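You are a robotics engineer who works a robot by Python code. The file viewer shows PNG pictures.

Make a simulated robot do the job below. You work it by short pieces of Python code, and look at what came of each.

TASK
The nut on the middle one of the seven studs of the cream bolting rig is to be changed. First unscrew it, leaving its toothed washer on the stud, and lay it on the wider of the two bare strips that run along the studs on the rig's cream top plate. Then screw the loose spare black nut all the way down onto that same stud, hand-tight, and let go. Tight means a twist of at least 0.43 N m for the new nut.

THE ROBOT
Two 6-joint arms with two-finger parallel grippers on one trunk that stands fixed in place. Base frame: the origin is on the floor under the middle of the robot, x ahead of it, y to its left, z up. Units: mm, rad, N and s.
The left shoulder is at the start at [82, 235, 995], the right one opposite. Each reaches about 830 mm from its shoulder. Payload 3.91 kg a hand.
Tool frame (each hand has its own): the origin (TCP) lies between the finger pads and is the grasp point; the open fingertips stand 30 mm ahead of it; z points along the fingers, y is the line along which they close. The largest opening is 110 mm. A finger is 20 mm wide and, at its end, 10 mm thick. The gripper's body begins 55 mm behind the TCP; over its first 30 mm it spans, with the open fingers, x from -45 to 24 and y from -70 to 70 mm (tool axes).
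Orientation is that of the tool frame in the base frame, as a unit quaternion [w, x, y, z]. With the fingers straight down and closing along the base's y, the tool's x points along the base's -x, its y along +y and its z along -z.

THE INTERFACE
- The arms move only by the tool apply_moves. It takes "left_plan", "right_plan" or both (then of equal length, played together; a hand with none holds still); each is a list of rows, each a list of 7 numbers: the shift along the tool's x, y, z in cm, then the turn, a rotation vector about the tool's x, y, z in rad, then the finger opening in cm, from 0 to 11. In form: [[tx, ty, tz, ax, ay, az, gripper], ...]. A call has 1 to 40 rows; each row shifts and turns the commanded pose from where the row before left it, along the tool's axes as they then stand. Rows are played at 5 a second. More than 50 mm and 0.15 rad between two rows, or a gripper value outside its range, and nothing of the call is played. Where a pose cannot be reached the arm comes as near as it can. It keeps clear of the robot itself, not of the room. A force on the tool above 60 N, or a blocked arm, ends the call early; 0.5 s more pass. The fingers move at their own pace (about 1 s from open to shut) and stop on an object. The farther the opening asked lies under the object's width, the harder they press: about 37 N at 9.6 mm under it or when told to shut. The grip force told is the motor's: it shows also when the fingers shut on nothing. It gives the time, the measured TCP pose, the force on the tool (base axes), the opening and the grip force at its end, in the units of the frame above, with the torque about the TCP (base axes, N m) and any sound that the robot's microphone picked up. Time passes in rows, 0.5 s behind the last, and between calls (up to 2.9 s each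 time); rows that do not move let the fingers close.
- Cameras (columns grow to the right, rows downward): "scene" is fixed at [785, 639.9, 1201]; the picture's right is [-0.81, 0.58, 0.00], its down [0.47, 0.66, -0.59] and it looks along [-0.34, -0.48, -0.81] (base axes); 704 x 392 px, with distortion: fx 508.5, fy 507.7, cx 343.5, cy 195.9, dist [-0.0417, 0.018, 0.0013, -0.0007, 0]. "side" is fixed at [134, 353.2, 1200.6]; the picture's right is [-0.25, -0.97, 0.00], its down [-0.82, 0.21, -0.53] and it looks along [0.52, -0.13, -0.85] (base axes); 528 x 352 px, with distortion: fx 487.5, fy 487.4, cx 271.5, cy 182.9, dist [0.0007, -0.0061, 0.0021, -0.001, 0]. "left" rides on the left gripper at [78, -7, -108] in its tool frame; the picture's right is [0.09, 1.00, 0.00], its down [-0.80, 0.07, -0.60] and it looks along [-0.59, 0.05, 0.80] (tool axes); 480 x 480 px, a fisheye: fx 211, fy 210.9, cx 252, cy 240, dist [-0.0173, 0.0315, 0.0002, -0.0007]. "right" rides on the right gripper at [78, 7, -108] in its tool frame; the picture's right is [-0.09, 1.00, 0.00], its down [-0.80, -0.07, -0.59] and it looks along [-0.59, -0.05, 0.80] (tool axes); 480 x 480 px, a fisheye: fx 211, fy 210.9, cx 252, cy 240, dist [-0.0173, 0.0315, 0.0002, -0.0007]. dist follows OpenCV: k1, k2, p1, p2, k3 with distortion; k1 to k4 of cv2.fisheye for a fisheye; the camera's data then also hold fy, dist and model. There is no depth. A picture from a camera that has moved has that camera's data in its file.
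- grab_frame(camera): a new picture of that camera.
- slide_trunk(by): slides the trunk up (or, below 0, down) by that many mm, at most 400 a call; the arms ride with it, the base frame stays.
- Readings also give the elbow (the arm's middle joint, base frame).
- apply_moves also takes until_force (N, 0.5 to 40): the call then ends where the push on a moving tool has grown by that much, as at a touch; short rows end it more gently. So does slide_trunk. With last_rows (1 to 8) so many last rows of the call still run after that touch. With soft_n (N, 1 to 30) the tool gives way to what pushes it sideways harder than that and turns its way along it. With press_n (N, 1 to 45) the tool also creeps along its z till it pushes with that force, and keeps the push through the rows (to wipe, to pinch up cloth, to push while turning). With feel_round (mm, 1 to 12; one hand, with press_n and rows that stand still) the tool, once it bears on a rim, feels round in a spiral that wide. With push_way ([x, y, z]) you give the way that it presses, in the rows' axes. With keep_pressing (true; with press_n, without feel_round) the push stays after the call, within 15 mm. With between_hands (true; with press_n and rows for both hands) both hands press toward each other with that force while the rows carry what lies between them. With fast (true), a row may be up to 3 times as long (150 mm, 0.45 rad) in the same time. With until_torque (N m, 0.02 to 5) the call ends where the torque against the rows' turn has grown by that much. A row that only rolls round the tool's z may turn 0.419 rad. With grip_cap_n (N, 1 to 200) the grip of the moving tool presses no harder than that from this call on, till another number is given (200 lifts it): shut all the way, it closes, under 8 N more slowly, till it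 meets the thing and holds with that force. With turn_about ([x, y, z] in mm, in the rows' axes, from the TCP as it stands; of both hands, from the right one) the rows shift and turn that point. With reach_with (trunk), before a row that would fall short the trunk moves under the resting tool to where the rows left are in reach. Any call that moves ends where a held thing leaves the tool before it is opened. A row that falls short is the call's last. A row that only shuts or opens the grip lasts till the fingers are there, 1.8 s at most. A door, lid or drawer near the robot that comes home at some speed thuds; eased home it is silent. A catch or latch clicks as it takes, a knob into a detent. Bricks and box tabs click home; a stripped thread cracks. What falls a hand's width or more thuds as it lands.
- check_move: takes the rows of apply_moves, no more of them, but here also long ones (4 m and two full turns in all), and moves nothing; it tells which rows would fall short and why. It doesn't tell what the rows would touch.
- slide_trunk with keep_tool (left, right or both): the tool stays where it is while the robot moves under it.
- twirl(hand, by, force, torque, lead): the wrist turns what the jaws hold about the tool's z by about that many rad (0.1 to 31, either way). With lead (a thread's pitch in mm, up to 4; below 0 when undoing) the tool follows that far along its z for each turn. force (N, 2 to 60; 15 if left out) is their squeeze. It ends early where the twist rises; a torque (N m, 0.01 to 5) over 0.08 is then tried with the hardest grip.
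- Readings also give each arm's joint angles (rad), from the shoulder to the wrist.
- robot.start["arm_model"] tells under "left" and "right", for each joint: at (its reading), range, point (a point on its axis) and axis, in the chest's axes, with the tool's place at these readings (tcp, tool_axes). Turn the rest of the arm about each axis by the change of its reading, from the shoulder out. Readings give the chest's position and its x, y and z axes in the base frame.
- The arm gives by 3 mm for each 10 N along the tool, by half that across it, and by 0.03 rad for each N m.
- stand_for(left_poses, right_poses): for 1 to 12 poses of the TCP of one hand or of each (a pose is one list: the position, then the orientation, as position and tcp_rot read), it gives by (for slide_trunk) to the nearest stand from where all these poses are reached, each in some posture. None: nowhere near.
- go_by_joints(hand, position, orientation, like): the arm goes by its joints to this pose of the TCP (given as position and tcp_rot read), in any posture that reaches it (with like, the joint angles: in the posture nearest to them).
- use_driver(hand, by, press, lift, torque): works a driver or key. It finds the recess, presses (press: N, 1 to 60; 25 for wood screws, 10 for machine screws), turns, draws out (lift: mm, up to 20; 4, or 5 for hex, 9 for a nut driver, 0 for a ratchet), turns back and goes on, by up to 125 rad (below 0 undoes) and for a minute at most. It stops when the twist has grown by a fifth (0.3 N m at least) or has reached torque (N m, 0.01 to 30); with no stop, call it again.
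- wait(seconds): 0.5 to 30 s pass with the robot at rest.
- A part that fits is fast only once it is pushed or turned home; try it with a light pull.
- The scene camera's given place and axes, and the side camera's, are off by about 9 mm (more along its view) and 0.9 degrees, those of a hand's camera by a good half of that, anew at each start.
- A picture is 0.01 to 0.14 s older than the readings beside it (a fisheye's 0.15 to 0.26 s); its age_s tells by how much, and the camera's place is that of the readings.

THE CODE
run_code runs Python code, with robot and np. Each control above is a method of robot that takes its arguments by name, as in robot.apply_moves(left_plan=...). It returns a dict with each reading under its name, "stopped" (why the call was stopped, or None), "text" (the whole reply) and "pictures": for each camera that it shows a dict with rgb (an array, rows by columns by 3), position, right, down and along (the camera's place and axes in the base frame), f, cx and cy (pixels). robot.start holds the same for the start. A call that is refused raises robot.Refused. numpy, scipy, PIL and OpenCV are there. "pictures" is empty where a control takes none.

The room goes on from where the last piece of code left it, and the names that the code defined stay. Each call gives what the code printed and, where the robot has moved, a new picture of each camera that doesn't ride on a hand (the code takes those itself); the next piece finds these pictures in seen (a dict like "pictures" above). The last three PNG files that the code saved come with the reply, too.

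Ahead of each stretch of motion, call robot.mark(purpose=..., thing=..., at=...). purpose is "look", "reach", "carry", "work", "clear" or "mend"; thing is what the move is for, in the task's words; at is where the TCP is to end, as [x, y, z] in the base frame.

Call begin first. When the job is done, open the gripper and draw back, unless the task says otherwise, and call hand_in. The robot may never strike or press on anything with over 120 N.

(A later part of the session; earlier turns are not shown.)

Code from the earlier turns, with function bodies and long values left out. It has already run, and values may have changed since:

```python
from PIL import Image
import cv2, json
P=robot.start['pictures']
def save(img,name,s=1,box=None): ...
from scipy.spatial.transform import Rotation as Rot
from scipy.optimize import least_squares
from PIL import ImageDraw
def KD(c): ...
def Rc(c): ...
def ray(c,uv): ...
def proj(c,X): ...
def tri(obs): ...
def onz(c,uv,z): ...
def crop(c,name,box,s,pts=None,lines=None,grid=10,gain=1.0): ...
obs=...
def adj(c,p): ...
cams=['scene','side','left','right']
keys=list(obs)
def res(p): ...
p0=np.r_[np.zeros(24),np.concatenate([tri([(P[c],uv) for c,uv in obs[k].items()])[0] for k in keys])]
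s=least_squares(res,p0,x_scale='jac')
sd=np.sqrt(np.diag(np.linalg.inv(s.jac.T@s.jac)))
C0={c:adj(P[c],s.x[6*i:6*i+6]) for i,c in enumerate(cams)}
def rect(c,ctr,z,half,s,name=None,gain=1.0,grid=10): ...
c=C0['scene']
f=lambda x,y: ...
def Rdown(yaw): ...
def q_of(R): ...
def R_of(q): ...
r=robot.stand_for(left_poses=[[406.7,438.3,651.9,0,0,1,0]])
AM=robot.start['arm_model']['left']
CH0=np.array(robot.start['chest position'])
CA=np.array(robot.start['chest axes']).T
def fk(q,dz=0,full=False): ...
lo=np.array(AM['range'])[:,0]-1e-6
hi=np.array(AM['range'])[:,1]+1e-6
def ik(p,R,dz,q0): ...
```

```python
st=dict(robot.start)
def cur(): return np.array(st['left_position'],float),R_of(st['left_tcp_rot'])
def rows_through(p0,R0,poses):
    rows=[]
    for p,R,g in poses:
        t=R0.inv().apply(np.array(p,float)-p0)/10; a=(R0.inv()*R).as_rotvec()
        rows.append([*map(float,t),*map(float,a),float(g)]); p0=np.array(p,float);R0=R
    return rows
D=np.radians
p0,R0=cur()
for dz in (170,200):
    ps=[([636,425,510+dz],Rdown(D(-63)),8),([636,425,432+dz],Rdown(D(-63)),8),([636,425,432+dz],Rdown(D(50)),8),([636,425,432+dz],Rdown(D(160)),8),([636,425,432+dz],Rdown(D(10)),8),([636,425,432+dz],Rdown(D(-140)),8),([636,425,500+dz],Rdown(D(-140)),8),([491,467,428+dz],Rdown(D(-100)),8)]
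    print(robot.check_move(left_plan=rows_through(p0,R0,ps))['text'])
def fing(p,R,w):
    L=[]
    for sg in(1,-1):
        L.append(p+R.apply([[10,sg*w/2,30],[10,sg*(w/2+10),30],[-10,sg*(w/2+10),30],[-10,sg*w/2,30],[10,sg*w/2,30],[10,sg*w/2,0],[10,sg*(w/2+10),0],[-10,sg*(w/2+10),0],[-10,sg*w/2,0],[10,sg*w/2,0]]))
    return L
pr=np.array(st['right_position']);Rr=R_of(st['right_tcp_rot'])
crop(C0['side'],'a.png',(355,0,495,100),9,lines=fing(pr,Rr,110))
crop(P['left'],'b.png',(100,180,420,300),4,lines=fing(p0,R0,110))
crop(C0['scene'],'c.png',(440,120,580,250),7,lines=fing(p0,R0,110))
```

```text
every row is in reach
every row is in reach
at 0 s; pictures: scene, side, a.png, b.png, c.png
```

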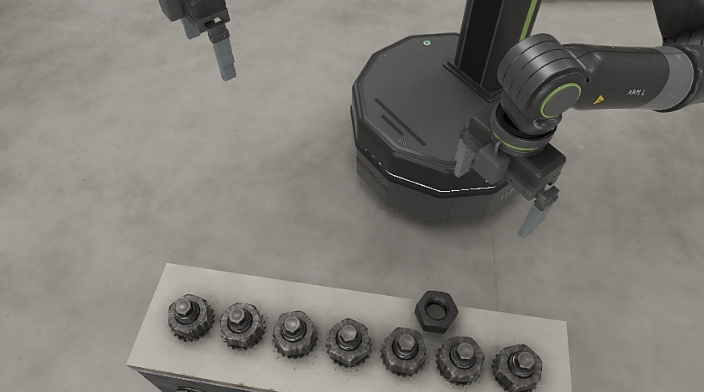

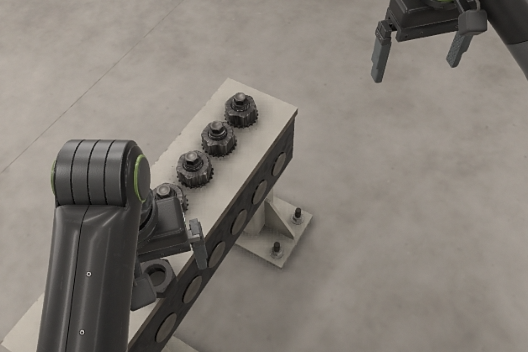

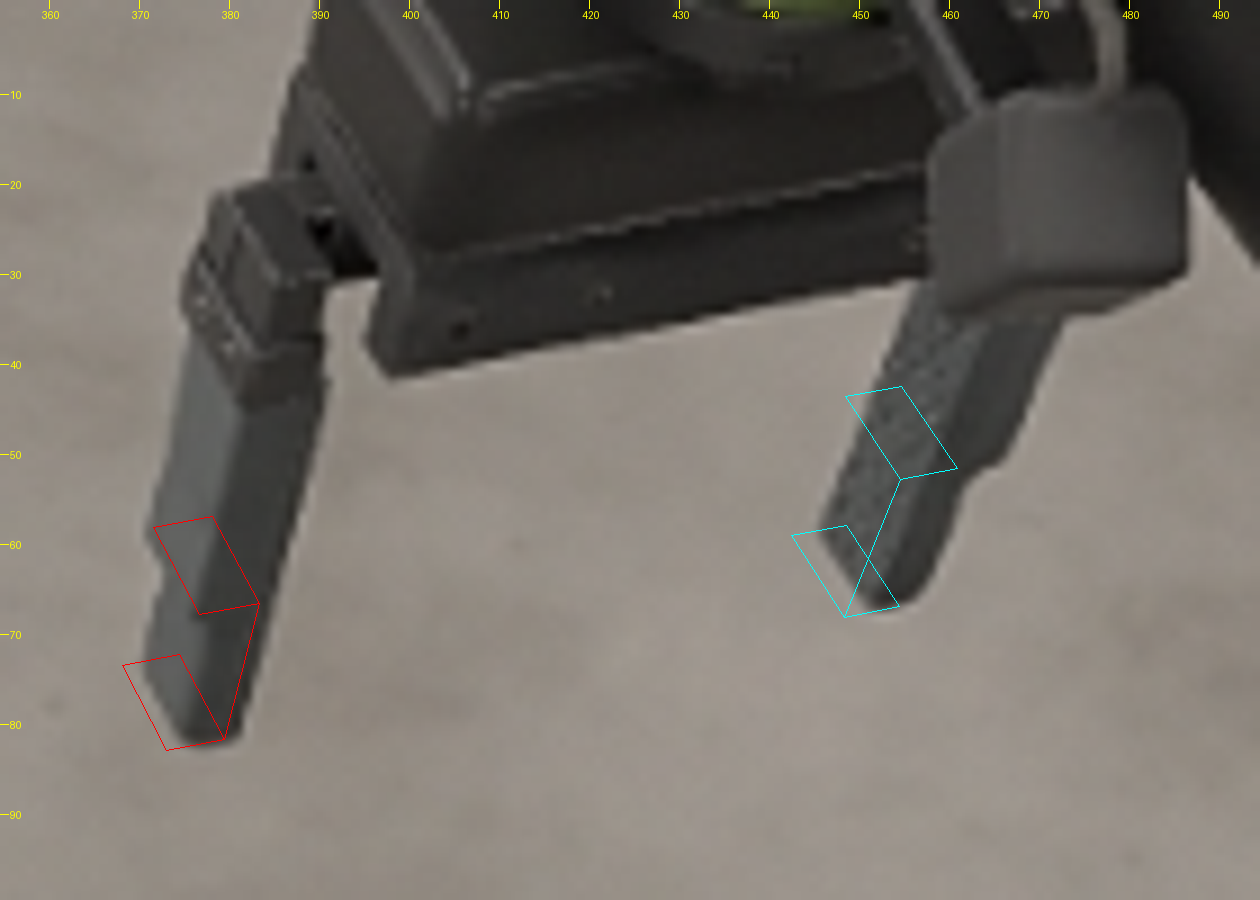

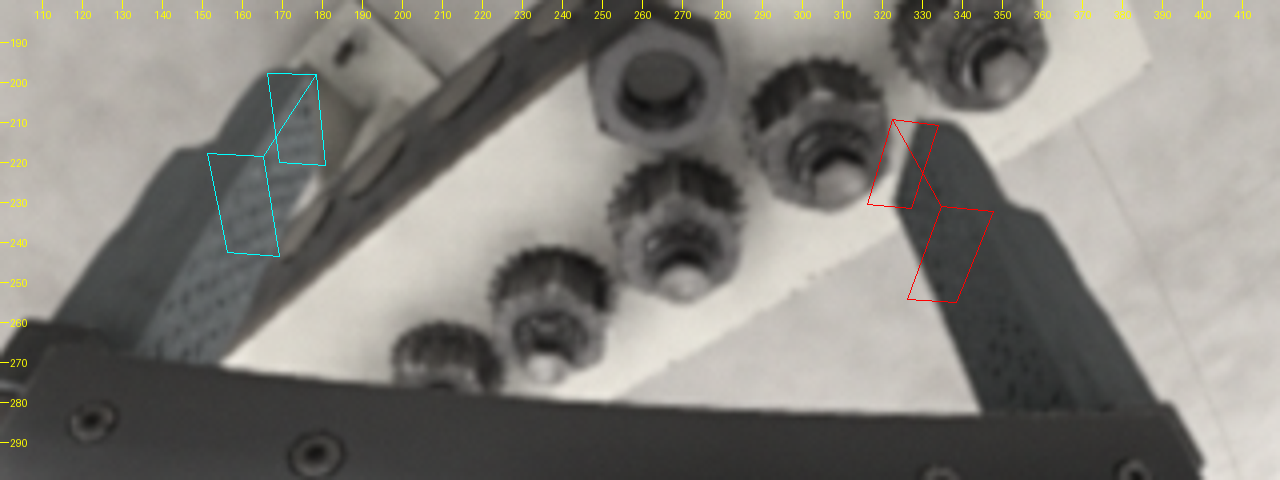

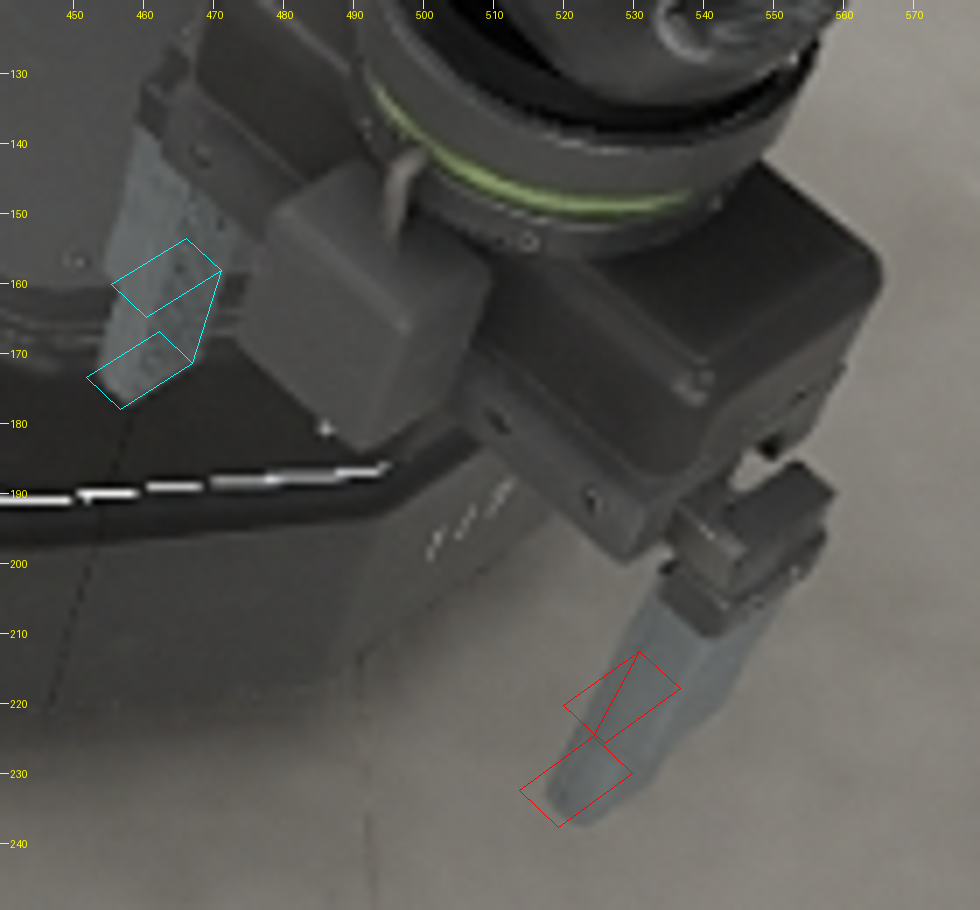

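```python
LOG=[]
def upd(r,show=True):
    global st
    st.update({k:v for k,v in r.items() if k not in('pictures',)}); LOG.append({k:v for k,v in r.items() if k!='pictures'})
    p,R=cur(); z=R.apply([0,0,1]); y=R.apply([0,1,0])
    if show: print('t',r.get('time_s'),'p',p,'yaw %.1f'%yaw_of(R),'z',z[:2].round(4),'F',r['left_wrist_force'],'T',r['left_wrist_torque'],'w',r['left_width'],'g',r['left_finger_force'],'q7',r['left_joint angles'][6],'stop',r['stopped'])
    return r
def yaw_of(R):
    y=R.apply([0,1,0]); return np.degrees(np.arctan2(-y[0],y[1]))
def ease(n):
    t=np.arange(1,n+1)/n; return t*t*(3-2*t)
def line(p0,R0,g0,p1,R1,g1,n):
    rv=(R0.inv()*R1).as_rotvec(); p1=np.array(p1,float)
    return [(p0+(p1-p0)*s,R0*Rot.from_rotvec(rv*s),g0+(g1-g0)*s) for s in ease(n)]
V=[]
def snap(tag):
    c=robot.grab_frame(camera='left')['pictures']['left']; c=dict(c); c['tag']=tag; c['tcp']=cur(); V.append(c); return c
c=dict(P['left']);c['tag']='start';c['tcp']=cur();V.append(c)
robot.mark(purpose='reach',thing='nut on the middle stud',at=[636,425,435])
p0,R0=cur()
r=upd(robot.apply_moves(left_plan=rows_through(p0,R0,line(p0,R0,11,[636,425,692],Rdown(D(-63)),8.6,12))))
print(r['text']); snap('high')
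r=upd(robot.slide_trunk(by=-185)); print(r['text']); snap('low')
save(V[1]['rgb'],'a.png',2); save(V[2]['rgb'],'b.png',2)
```

```text
t 3.4 p [635.6 424.4 693.2] yaw -62.9 z [0.0027 0.0007] F [-0.1, 0.0, 0.0] T [-0.03, 0.01, 0.01] w 87.8 g 0.0 q7 -1.196 stop None
time_s: 3.4
left_position: [635.6, 424.4, 693.2]
left_tcp_rot: [0.001, 0.522, 0.853, 0.001]
left_wrist_force: [-0.1, 0.0, 0.0]
left_wrist_torque: [-0.03, 0.01, 0.01]
left_width: 87.8
left_finger_force: 0.0
left_joint angles: [0.819, 0.552, 0.0, 1.004, 0.468, -1.862, -1.196]
left_elbow: [347.3, 388.8, 821.1]
right_position: [599.6, 14.5, 712.2]
right_tcp_rot: [-0.001, 0.001, 1.0, -0.001]
right_wrist_force: [0.3, 0.7, 0.2]
right_wrist_torque: [-0.01, -0.04, -0.01]
right_width: 110.2
right_finger_force: 0.1
right_joint angles: [0.939, -0.305, 0.0, 1.101, -0.103, -2.0, 0.4]
right_elbow: [344.6, -94.6, 802.7]
left joints allow a turn about the tool's z of: [1.745, -4.189]
trunk travel left (down, up): [-490.0, 450.0]
chest position: [4.5, 2.8, 994.3]
chest axes: [[1.0, 0.0, -0.0051], [0.0, 1.0, -0.002], [0.0051, 0.002, 1.0]]
t 6.3 p [634.8 426.  508.6] yaw -62.9 z [0.0027 0.0007] F [-0.4, 0.4, -0.7] T [-0.01, 0.01, 0.03] w 87.8 g 0.1 q7 -1.196 stop None
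time_s: 6.3
left_position: [634.8, 426.0, 508.6]
left_tcp_rot: [0.001, 0.522, 0.853, 0.001]
left_wrist_force: [-0.4, 0.4, -0.7]
left_wrist_torque: [-0.01, 0.01, 0.03]
left_width: 87.8
left_finger_force: 0.1
left_joint angles: [0.819, 0.553, 0.0, 1.002, 0.468, -1.862, -1.196]
left_elbow: [350.6, 388.8, 633.8]
right_position: [599.1, 14.2, 526.5]
right_tcp_rot: [-0.001, 0.001, 1.0, -0.001]
right_wrist_force: [-0.2, 0.8, 0.3]
right_wrist_torque: [-0.04, -0.02, 0.02]
right_width: 110.2
right_finger_force: 0.0
right_joint angles: [0.939, -0.307, 0.0, 1.101, -0.103, -1.998, 0.4]
right_elbow: [343.7, -97.0, 616.1]
trunk travel left (down, up): [-305.0, 635.0]
chest position: [4.4, 1.6, 810.4]
chest axes: [[1.0, 0.0, -0.005], [0.0, 1.0, -0.0019], [0.005, 0.0019, 1.0]]
at 6 s; pictures: scene, side, a.png, b.png
```

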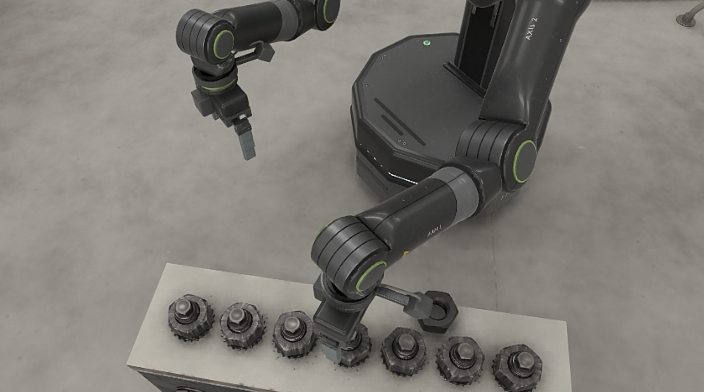

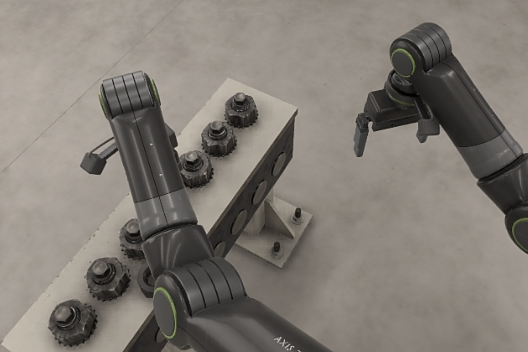

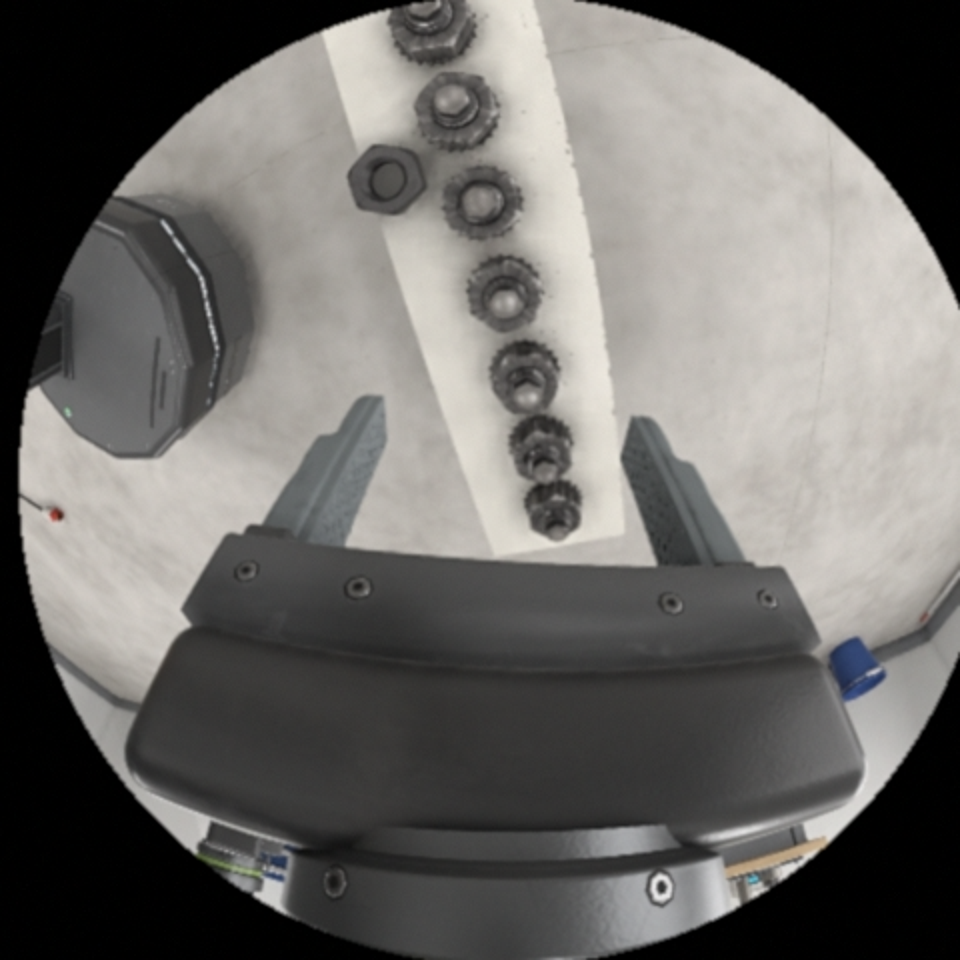

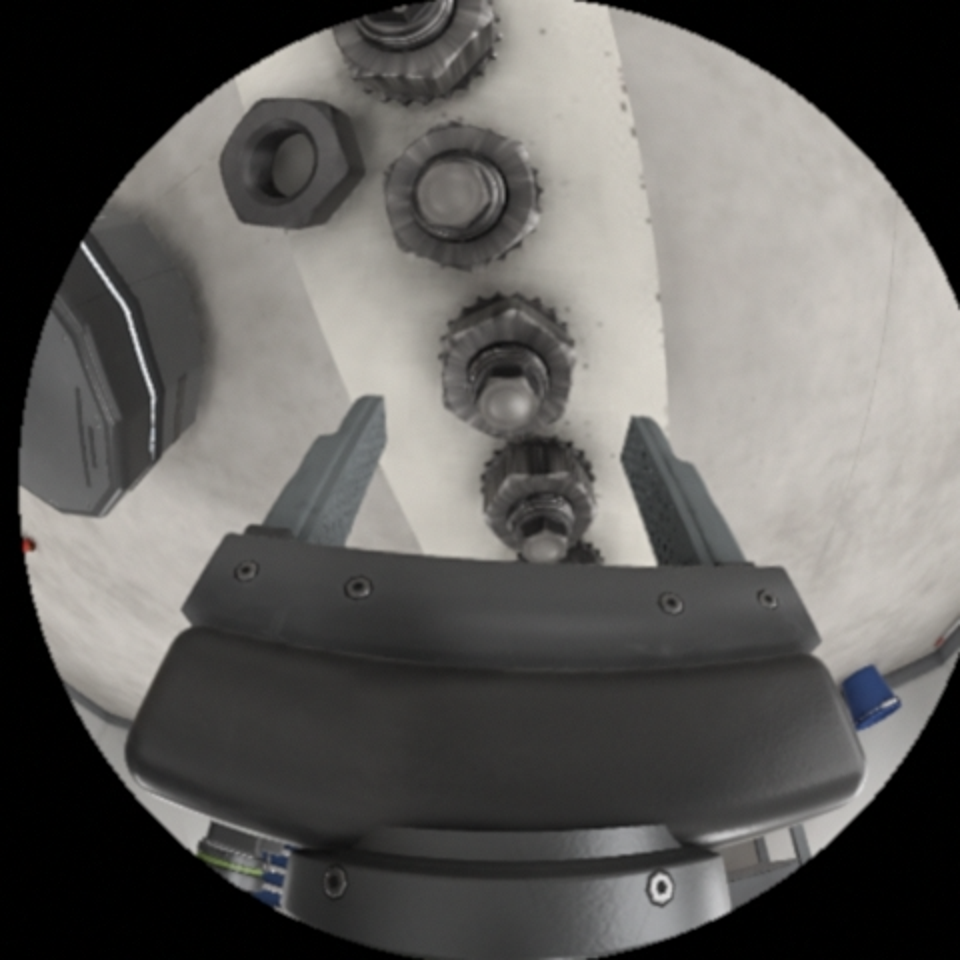

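```python
S1=dict(seen)
crop(V[2],'a.png',(200,130,320,290),8)
crop(V[2],'b.png',(100,30,290,145),7)
crop(V[1],'c.png',(165,20,325,290),5)
```

```text
at 6 s; pictures: a.png, b.png, c.png
```

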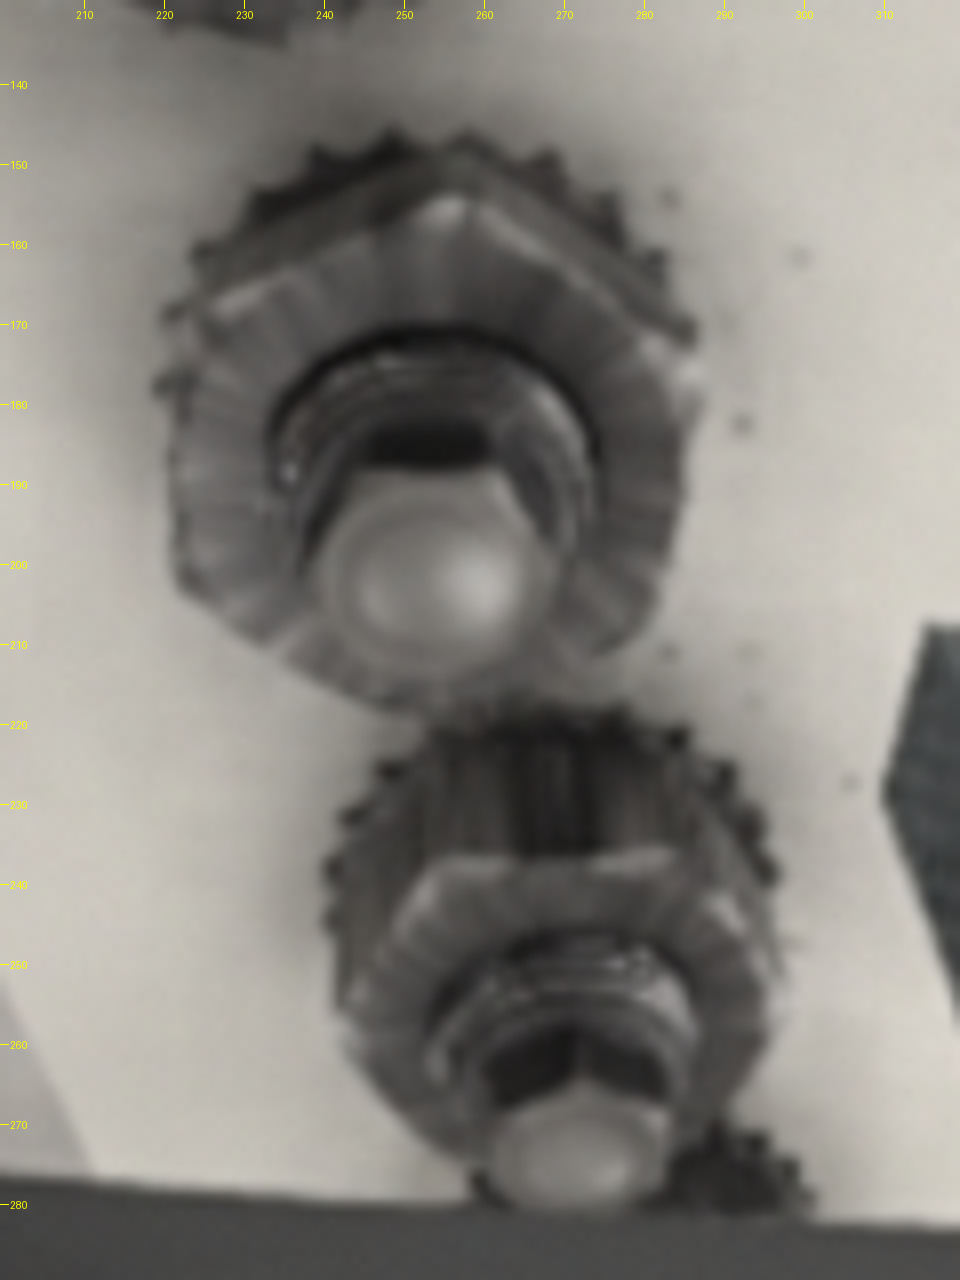

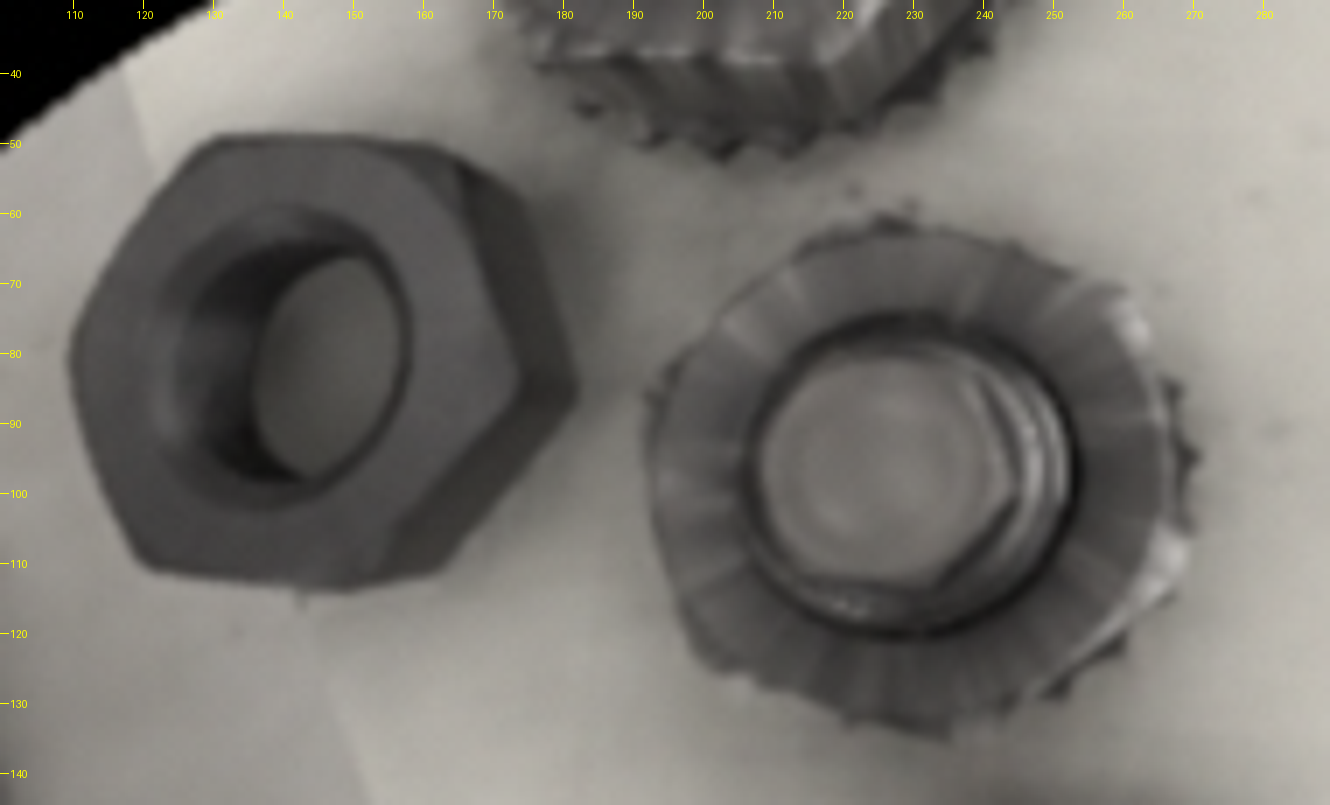

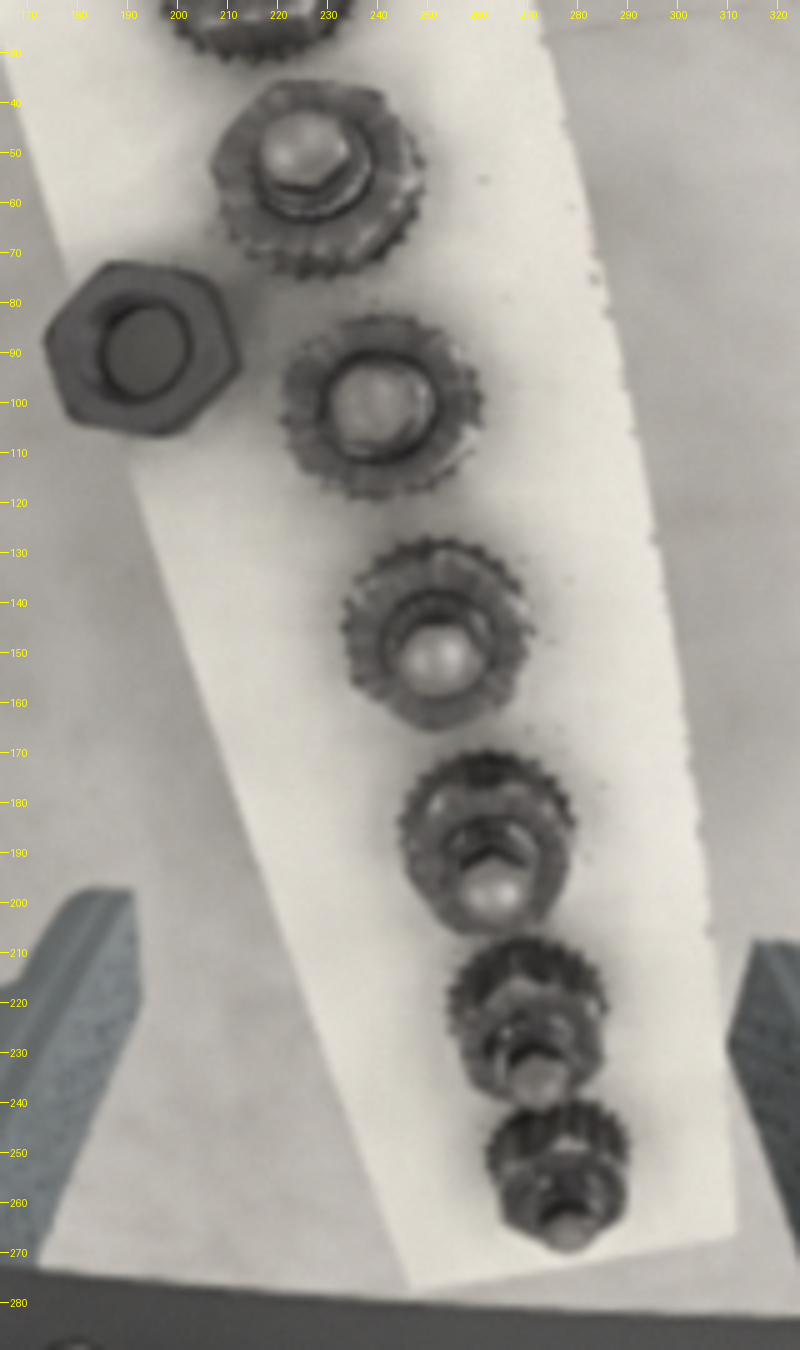

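```python
def adjh(c,p):
    d=dict(c); M=Rc(c); d['position']=np.array(c['position'])+M.T@p[:3]
    d['right'],d['down'],d['along']=Rot.from_rotvec(p[3:]).as_matrix()@M; return d
for k,uv in {'s6':(224.8,49),'s5':(239.2,100),'s4':(252,151),'s3':(263,197.7),'s2':(272,235.7),'s1':(278,265.8),'cA':(246.7,277.7),'cB':(312,266.3),'sp':(192.7,89.3)}.items(): obs[k]['v1']=uv
for k,uv in {'s5':(225.7,96.3),'s4':(253.5,202),'s3':(271.7,273.8),'sp':(139.5,80.5)}.items(): obs[k]['v2']=uv
obs['d1']={'v1':(278.5,135.5),'v2':(299.5,161.7),'scene':(348,378.8)}
obs['d2']={'v2':(292.3,182.6),'scene':(334.8,369.3)}
obs['d3']={'v2':(283.3,154.2),'scene':(356.8,370)}
obs['n4']={'v2':(253.7,188.5),'scene':(348.4,337.8),'v1':(251.7,148.2)}
obs['n5']={'v2':(229.3,97.5),'scene':(404.8,346.6),'v1':(240,101)}
keys=list(obs)
def mk(p):
    C={'scene':adj(P['scene'],p[0:6]),'side':adj(P['side'],p[6:12]),'right':adj(P['right'],p[18:24])}
    for i,n in enumerate(['left','v1','v2']): C[n]=adj(adjh(V[i],p[12:18]),p[24+6*i:30+6*i])
    return C
NP=42
def res(p):
    C=mk(p); X=p[NP:].reshape(-1,3); r=[]
    for j,k in enumerate(keys):
        for c,uv in obs[k].items(): r+=list((proj(C[c],X[j])[0]-uv)/0.6)
    for i in range(4):
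        s=1 if i<2 else .55
        r+=list(p[6*i:6*i+3]/(5.5*s))+list(p[6*i+3:6*i+6]/(0.009*s))
    for i in range(3): r+=list(p[24+6*i:27+6*i]/.6)+list(p[27+6*i:30+6*i]/.002)
    for j in range(1,6): r+=list((X[j-1]+X[j+1]-2*X[j])/0.3)
    r+=[(X[0,2]-X[6,2])/.3]+[(X[7,2]-X[keys.index(k),2])/.3 for k in['cB','cC','d1','d2','d3']]
    r+=list((X[3,:2]-X[keys.index('n4'),:2])/.3)+list((X[4,:2]-X[keys.index('n5'),:2])/.3)
    return np.array(r)
C=mk(np.zeros(NP))
p0=np.r_[np.zeros(NP),np.concatenate([tri([(C[c],uv) for c,uv in obs[k].items()])[0] for k in keys])]
s=least_squares(res,p0,x_scale='jac'); print(s.cost)
print(s.x[:NP].reshape(-1,6).round(3))
sd=np.sqrt(np.diag(np.linalg.inv(s.jac.T@s.jac)))
XX={k:s.x[NP+3*j:NP+3+3*j] for j,k in enumerate(keys)}
for j,k in enumerate(keys): print(k,XX[k].round(1),sd[NP+3*j:NP+3+3*j].round(1))
C=mk(s.x); HE=s.x[12:18]; PS=s.x.copy()
def circ(c,r,z,n=48,a0=0):
    a=a0+np.linspace(0,2*np.pi,n+1); return np.stack([c[0]+r*np.cos(a),c[1]+r*np.sin(a),np.full(n+1,z)],1)
m=XX['s4']; zp=XX['cA'][2]
L=[circ(m,35,XX['n4'][2]-2,6,D(57)),circ(m,38,zp+3),circ(m,12,m[2]),circ(m,20,XX['n4'][2])]
crop(C['v2'],'a.png',(170,130,340,290),7,lines=L+fing(*V[2]['tcp'],87.8))
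crop(C['scene'],'b.png',(300,300,400,392),8,lines=L)
```

```text
21.77954401643375
[[ 4.710e+00  3.776e+00 -8.136e+00  6.000e-03 -1.600e-02  5.000e-03]
 [ 5.181e+00 -8.630e-01  2.200e-01  3.000e-03 -6.000e-03 -4.000e-03]
 [-2.966e+00  7.380e-01  2.124e+00  2.000e-03 -3.000e-03 -1.000e-03]
 [-3.880e+00  3.110e+00  3.688e+00  8.000e-03  4.000e-03  2.000e-03]
 [ 1.900e-02 -9.300e-02  1.710e-01 -0.000e+00 -0.000e+00 -0.000e+00]
 [ 1.750e-01  1.820e-01  2.870e-01  0.000e+00 -1.000e-03  0.000e+00]
 [-1.580e-01 -2.460e-01 -5.080e-01 -0.000e+00  0.000e+00  0.000e+00]]
s1 [817.9 242.5 459.7] [1.9 1.7 3. ]
s2 [756.7 303.3 459.8] [1.6 1.5 2.9]
s3 [695.4 364.1 459.9] [1.4 1.4 2.9]
s4 [634.1 424.9 459.9] [1.3 1.4 2.9]
s5 [572.8 485.7 459.8] [1.3 1.5 2.9]
s6 [511.5 546.5 459.8] [1.4 1.7 2.9]
s7 [450.1 607.3 459.8] [1.6 2.  3. ]
cA [808.  120.6 401.8] [2.1 1.9 3.3]
cB [934.7 248.3 401.8] [2.6 2.1 3.4]
cC [324.8 600.7 401.8] [2.  2.2 3.4]
sp [491.1 466.3 427.3] [1.3 1.5 3.1]
d1 [665.3 467.6 401.8] [1.5 1.6 3.4]
d2 [673.3 444.  401.7] [1.6 1.6 3.4]
d3 [646.4 464.6 401.7] [1.5 1.6 3.4]
n4 [634.1 425.  432.2] [1.3 1.4 3.3]
n5 [572.8 485.8 432.6] [1.3 1.5 4.1]
at 6 s; pictures: a.png, b.png
```

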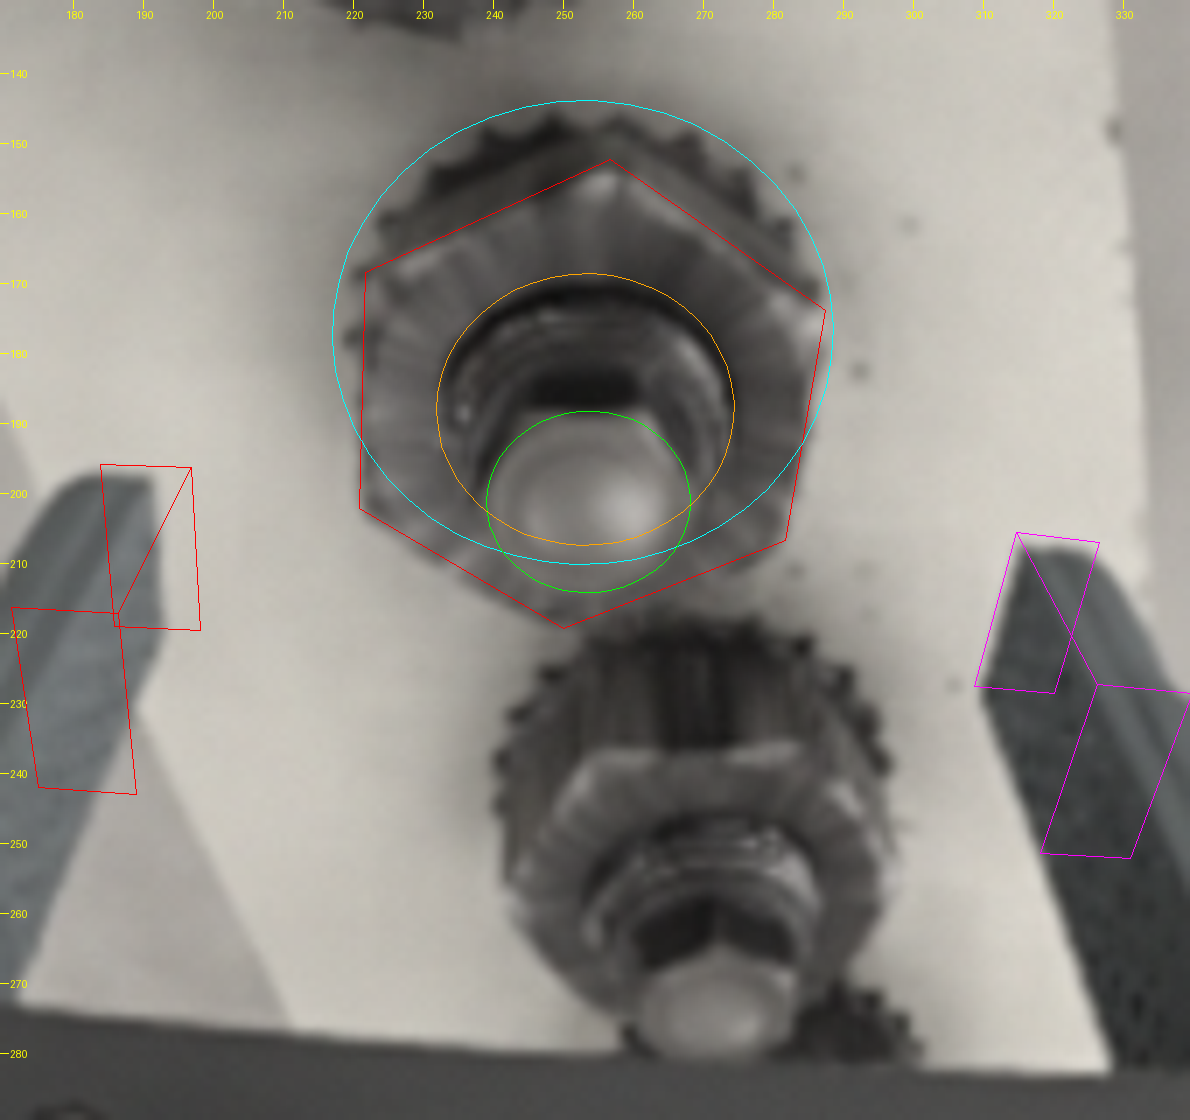

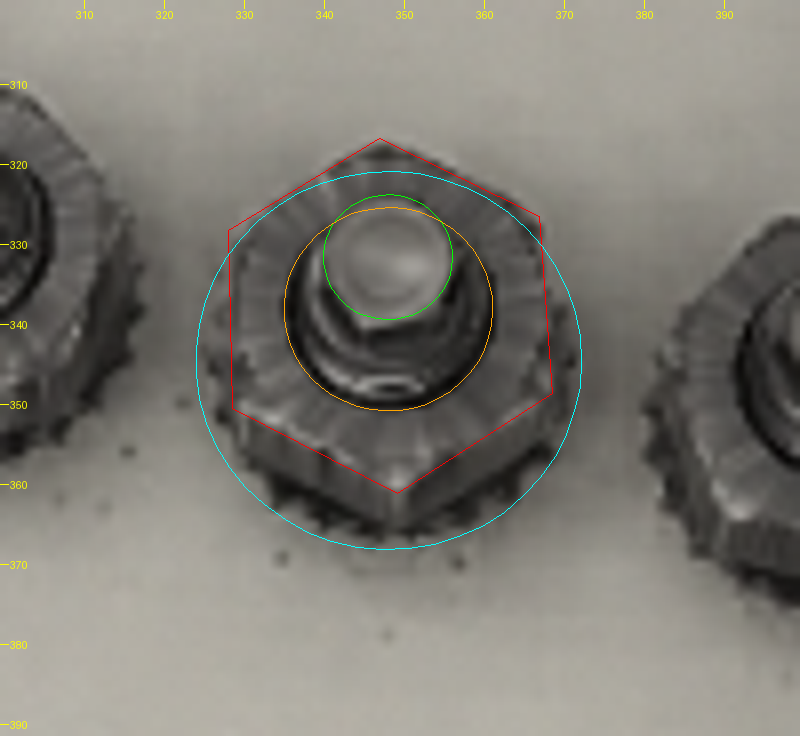

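```python
AX=np.array([634.8,425.3])
p0,R0=cur()
r=upd(robot.apply_moves(left_plan=rows_through(p0,R0,line(p0,R0,8.6,[*AX,443],Rdown(D(-63)),7.3,7))))
c=adjh(snap('around'),HE)
L=[circ(m,34,XX['n4'][2]-2,6,D(57)),circ(m,36,zp+3),circ(m,12,m[2]),circ(m,19,XX['n4'][2])]
crop(c,'a.png',(150,130,350,290),6,lines=L+fing(*cur(),st['left_width']))
crop(c,'b.png',(150,130,350,290),6)
save(c['rgb'],'c.png',2)
```

```text
t 8.2 p [633.4 424.1 440.7] yaw -62.9 z [-0.0038 -0.0024] F [0.0, -0.2, 1.5] T [0.02, 0.0, 0.01] w 74.1 g 0.1 q7 -1.241 stop None
at 8 s; pictures: scene, side, a.png, b.png, c.png
```

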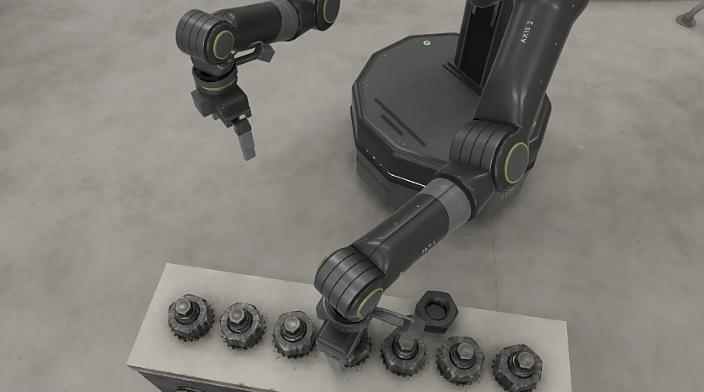

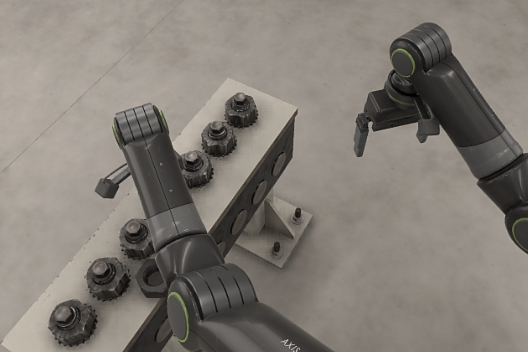

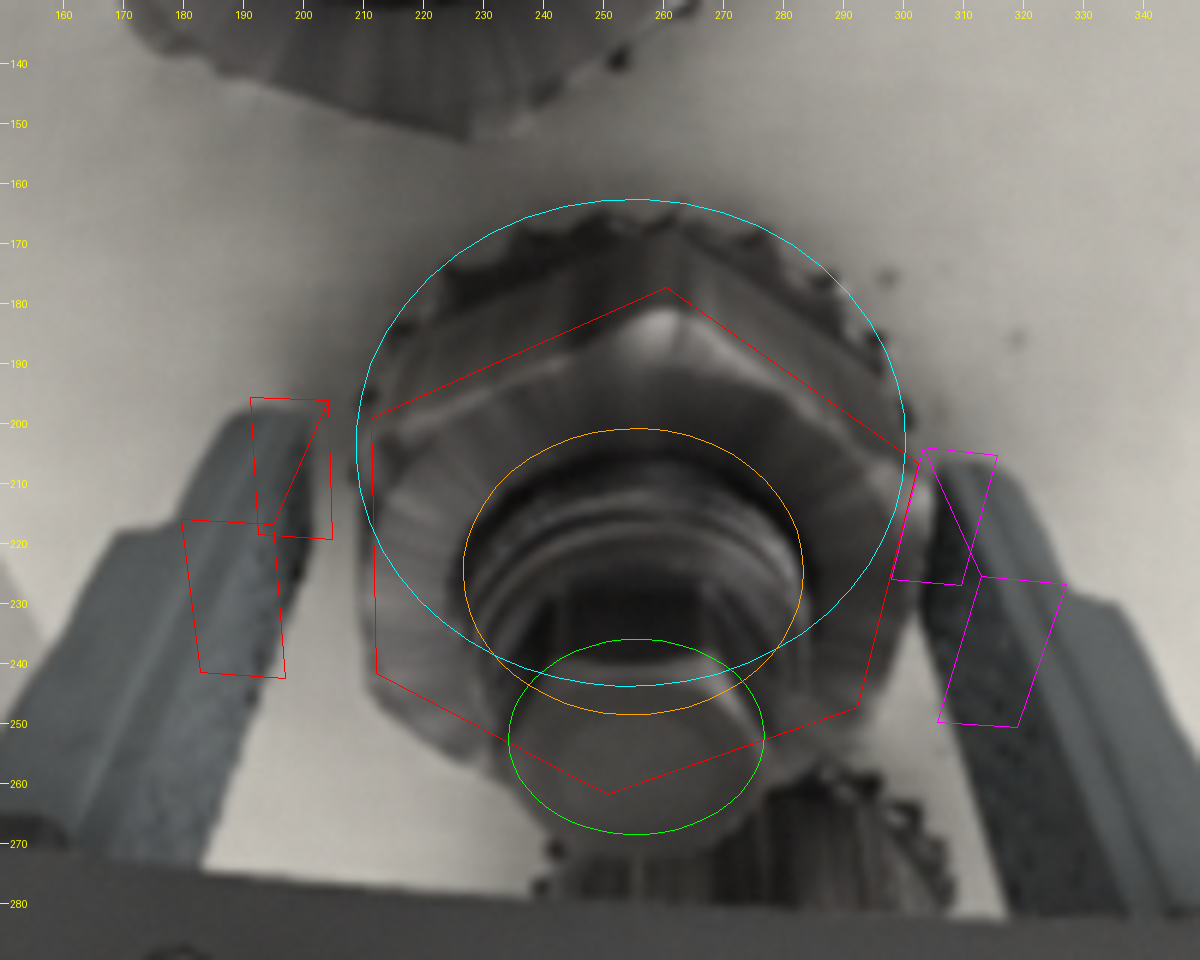

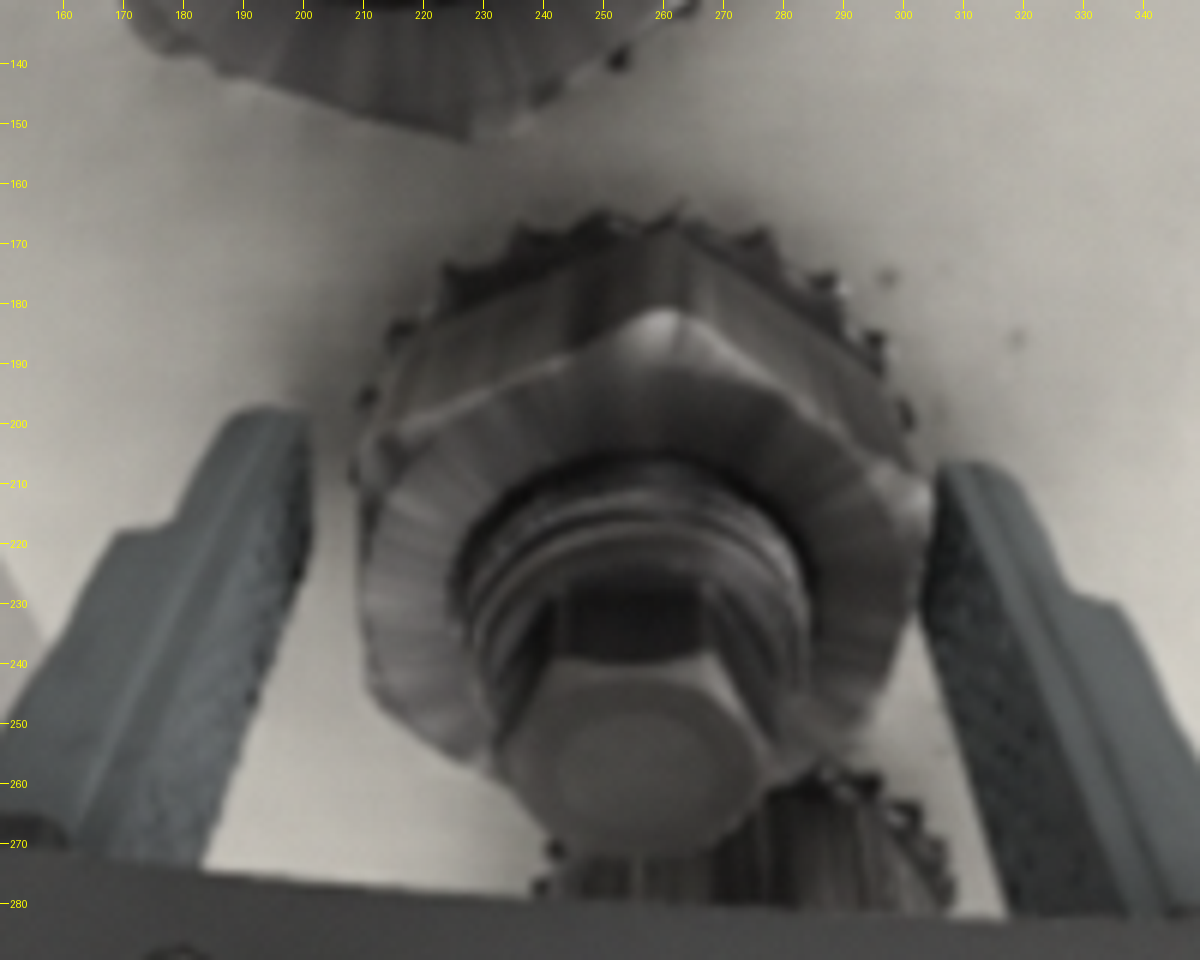

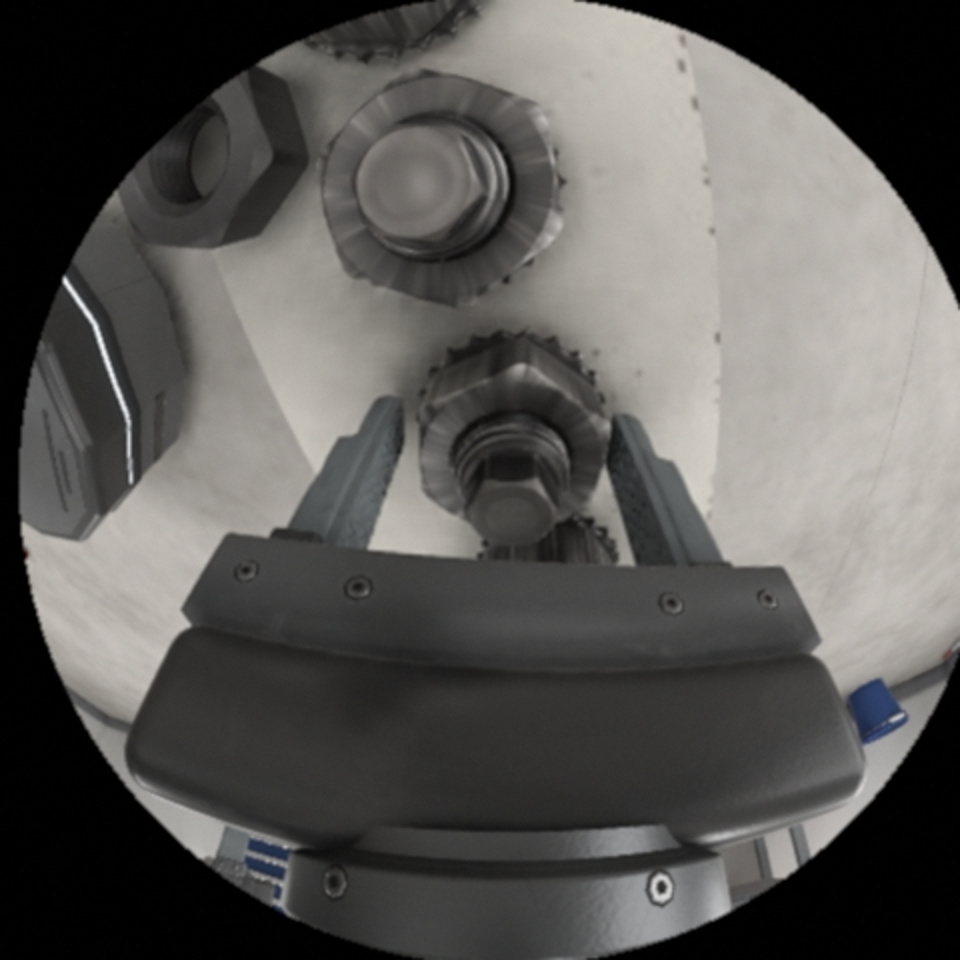

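```python
for k,uv in {'s4':(255,256.3),'n4':(255.3,228),'d1':(319,186),'d3':(297.5,175.5),'s5':(209,90.5)}.items(): obs[k]['v3']=uv
names=['left','v1','v2','v3']
def mk(p):
    C={'scene':adj(P['scene'],p[0:6]),'side':adj(P['side'],p[6:12]),'right':adj(P['right'],p[18:24])}
    for i,n in enumerate(names): C[n]=adj(adjh(V[0 if n=='left' else int(n[1:])],p[12:18]),p[24+6*i:30+6*i])
    return C
extra=lambda X:[]
def solve():
    global XX,C,HE,PS,keys
    keys=list(obs); NP=24+6*len(names)
    def res(p):
        C=mk(p); X=p[NP:].reshape(-1,3); r=[]
        for j,k in enumerate(keys):
            for c,uv in obs[k].items(): r+=list((proj(C[c],X[j])[0]-uv)/(0.6 if k[0]!='n' else 1.2))
        for i in range(4):
            s=1 if i<2 else .55
            r+=list(p[6*i:6*i+3]/(5.5*s))+list(p[6*i+3:6*i+6]/(0.009*s))
        for i in range(len(names)): r+=list(p[24+6*i:27+6*i]/.6)+list(p[27+6*i:30+6*i]/.002)
        for j in range(1,6): r+=list((X[j-1]+X[j+1]-2*X[j])/0.3)
        r+=[(X[0,2]-X[6,2])/.3]+[(X[7,2]-X[keys.index(k),2])/.3 for k in['cB','cC','d1','d2','d3']]
        r+=list((X[3,:2]-X[keys.index('n4'),:2])/.3)+list((X[4,:2]-X[keys.index('n5'),:2])/.3)
        return np.array(r+extra(X))
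    C=mk(np.zeros(NP))
    p0=np.r_[np.zeros(NP),np.concatenate([tri([(C[c],uv) for c,uv in obs[k].items()])[0] for k in keys])]
    s=least_squares(res,p0,x_scale='jac'); print(s.cost)
    np.set_printoptions(suppress=True,linewidth=150)
    print(s.x[:NP].reshape(-1,6).round(3))
    sd=np.sqrt(np.diag(np.linalg.inv(s.jac.T@s.jac)))
    XX={k:s.x[NP+3*j:NP+3+3*j] for j,k in enumerate(keys)}
    for j,k in enumerate(keys): print(k,XX[k].round(1),sd[NP+3*j:NP+3+3*j].round(1))
    C=mk(s.x); HE=s.x[12:18]; PS=s.x.copy()
solve()
m=XX['s4']; zp=XX['cA'][2]
L=[circ(m,34.6,XX['n4'][2]-2,6,D(57)),circ(m,34.6,zp+5,6,D(57)),circ(m,12,m[2]),circ(m,19,XX['n4'][2]),circ(m,35,zp+3)]
crop(C['v3'],'a.png',(150,130,350,290),6,lines=L+fing(*cur(),st['left_width']+3))
```

```text
24.08266738359741
[[ 3.994  3.235 -9.012  0.004 -0.016  0.004]
 [ 5.933 -1.143 -0.282  0.003 -0.006 -0.005]
 [-3.825  1.13   2.128  0.003 -0.003 -0.001]
 [-3.946  3.342  3.856  0.008  0.004  0.002]
 [ 0.058 -0.099  0.226 -0.    -0.001 -0.001]
 [ 0.203  0.117  0.273  0.    -0.001 -0.001]
 [ 0.007 -0.301 -0.204 -0.    -0.    -0.   ]
 [-0.231  0.127 -0.337  0.001  0.001  0.001]]
s1 [816.8 242.1 461.2] [1.7 1.6 2.7]
s2 [755.8 302.7 461.3] [1.5 1.4 2.6]
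s3 [694.8 363.4 461.4] [1.3 1.3 2.6]
s4 [633.8 424.1 461.4] [1.3 1.3 2.6]
s5 [572.8 484.9 461.3] [1.3 1.4 2.6]
s6 [511.7 545.6 461.2] [1.4 1.5 2.6]
s7 [450.5 606.3 461.2] [1.6 1.8 2.7]
cA [806.9 120.5 403.5] [2.  1.9 3. ]
cB [933.3 247.8 403.5] [2.3 2.  3. ]
cC [325.5 599.6 403.5] [1.9 2.  3. ]
sp [491.3 465.5 428.6] [1.3 1.4 2.9]
d1 [664.9 466.7 403.5] [1.4 1.5 3. ]
d2 [672.8 443.3 403.5] [1.5 1.5 3. ]
d3 [645.9 463.7 403.5] [1.4 1.4 3. ]
n4 [633.8 424.1 433.4] [1.3 1.3 3. ]
n5 [572.8 484.9 434.3] [1.3 1.4 5.7]
at 8 s; pictures: a.png
```

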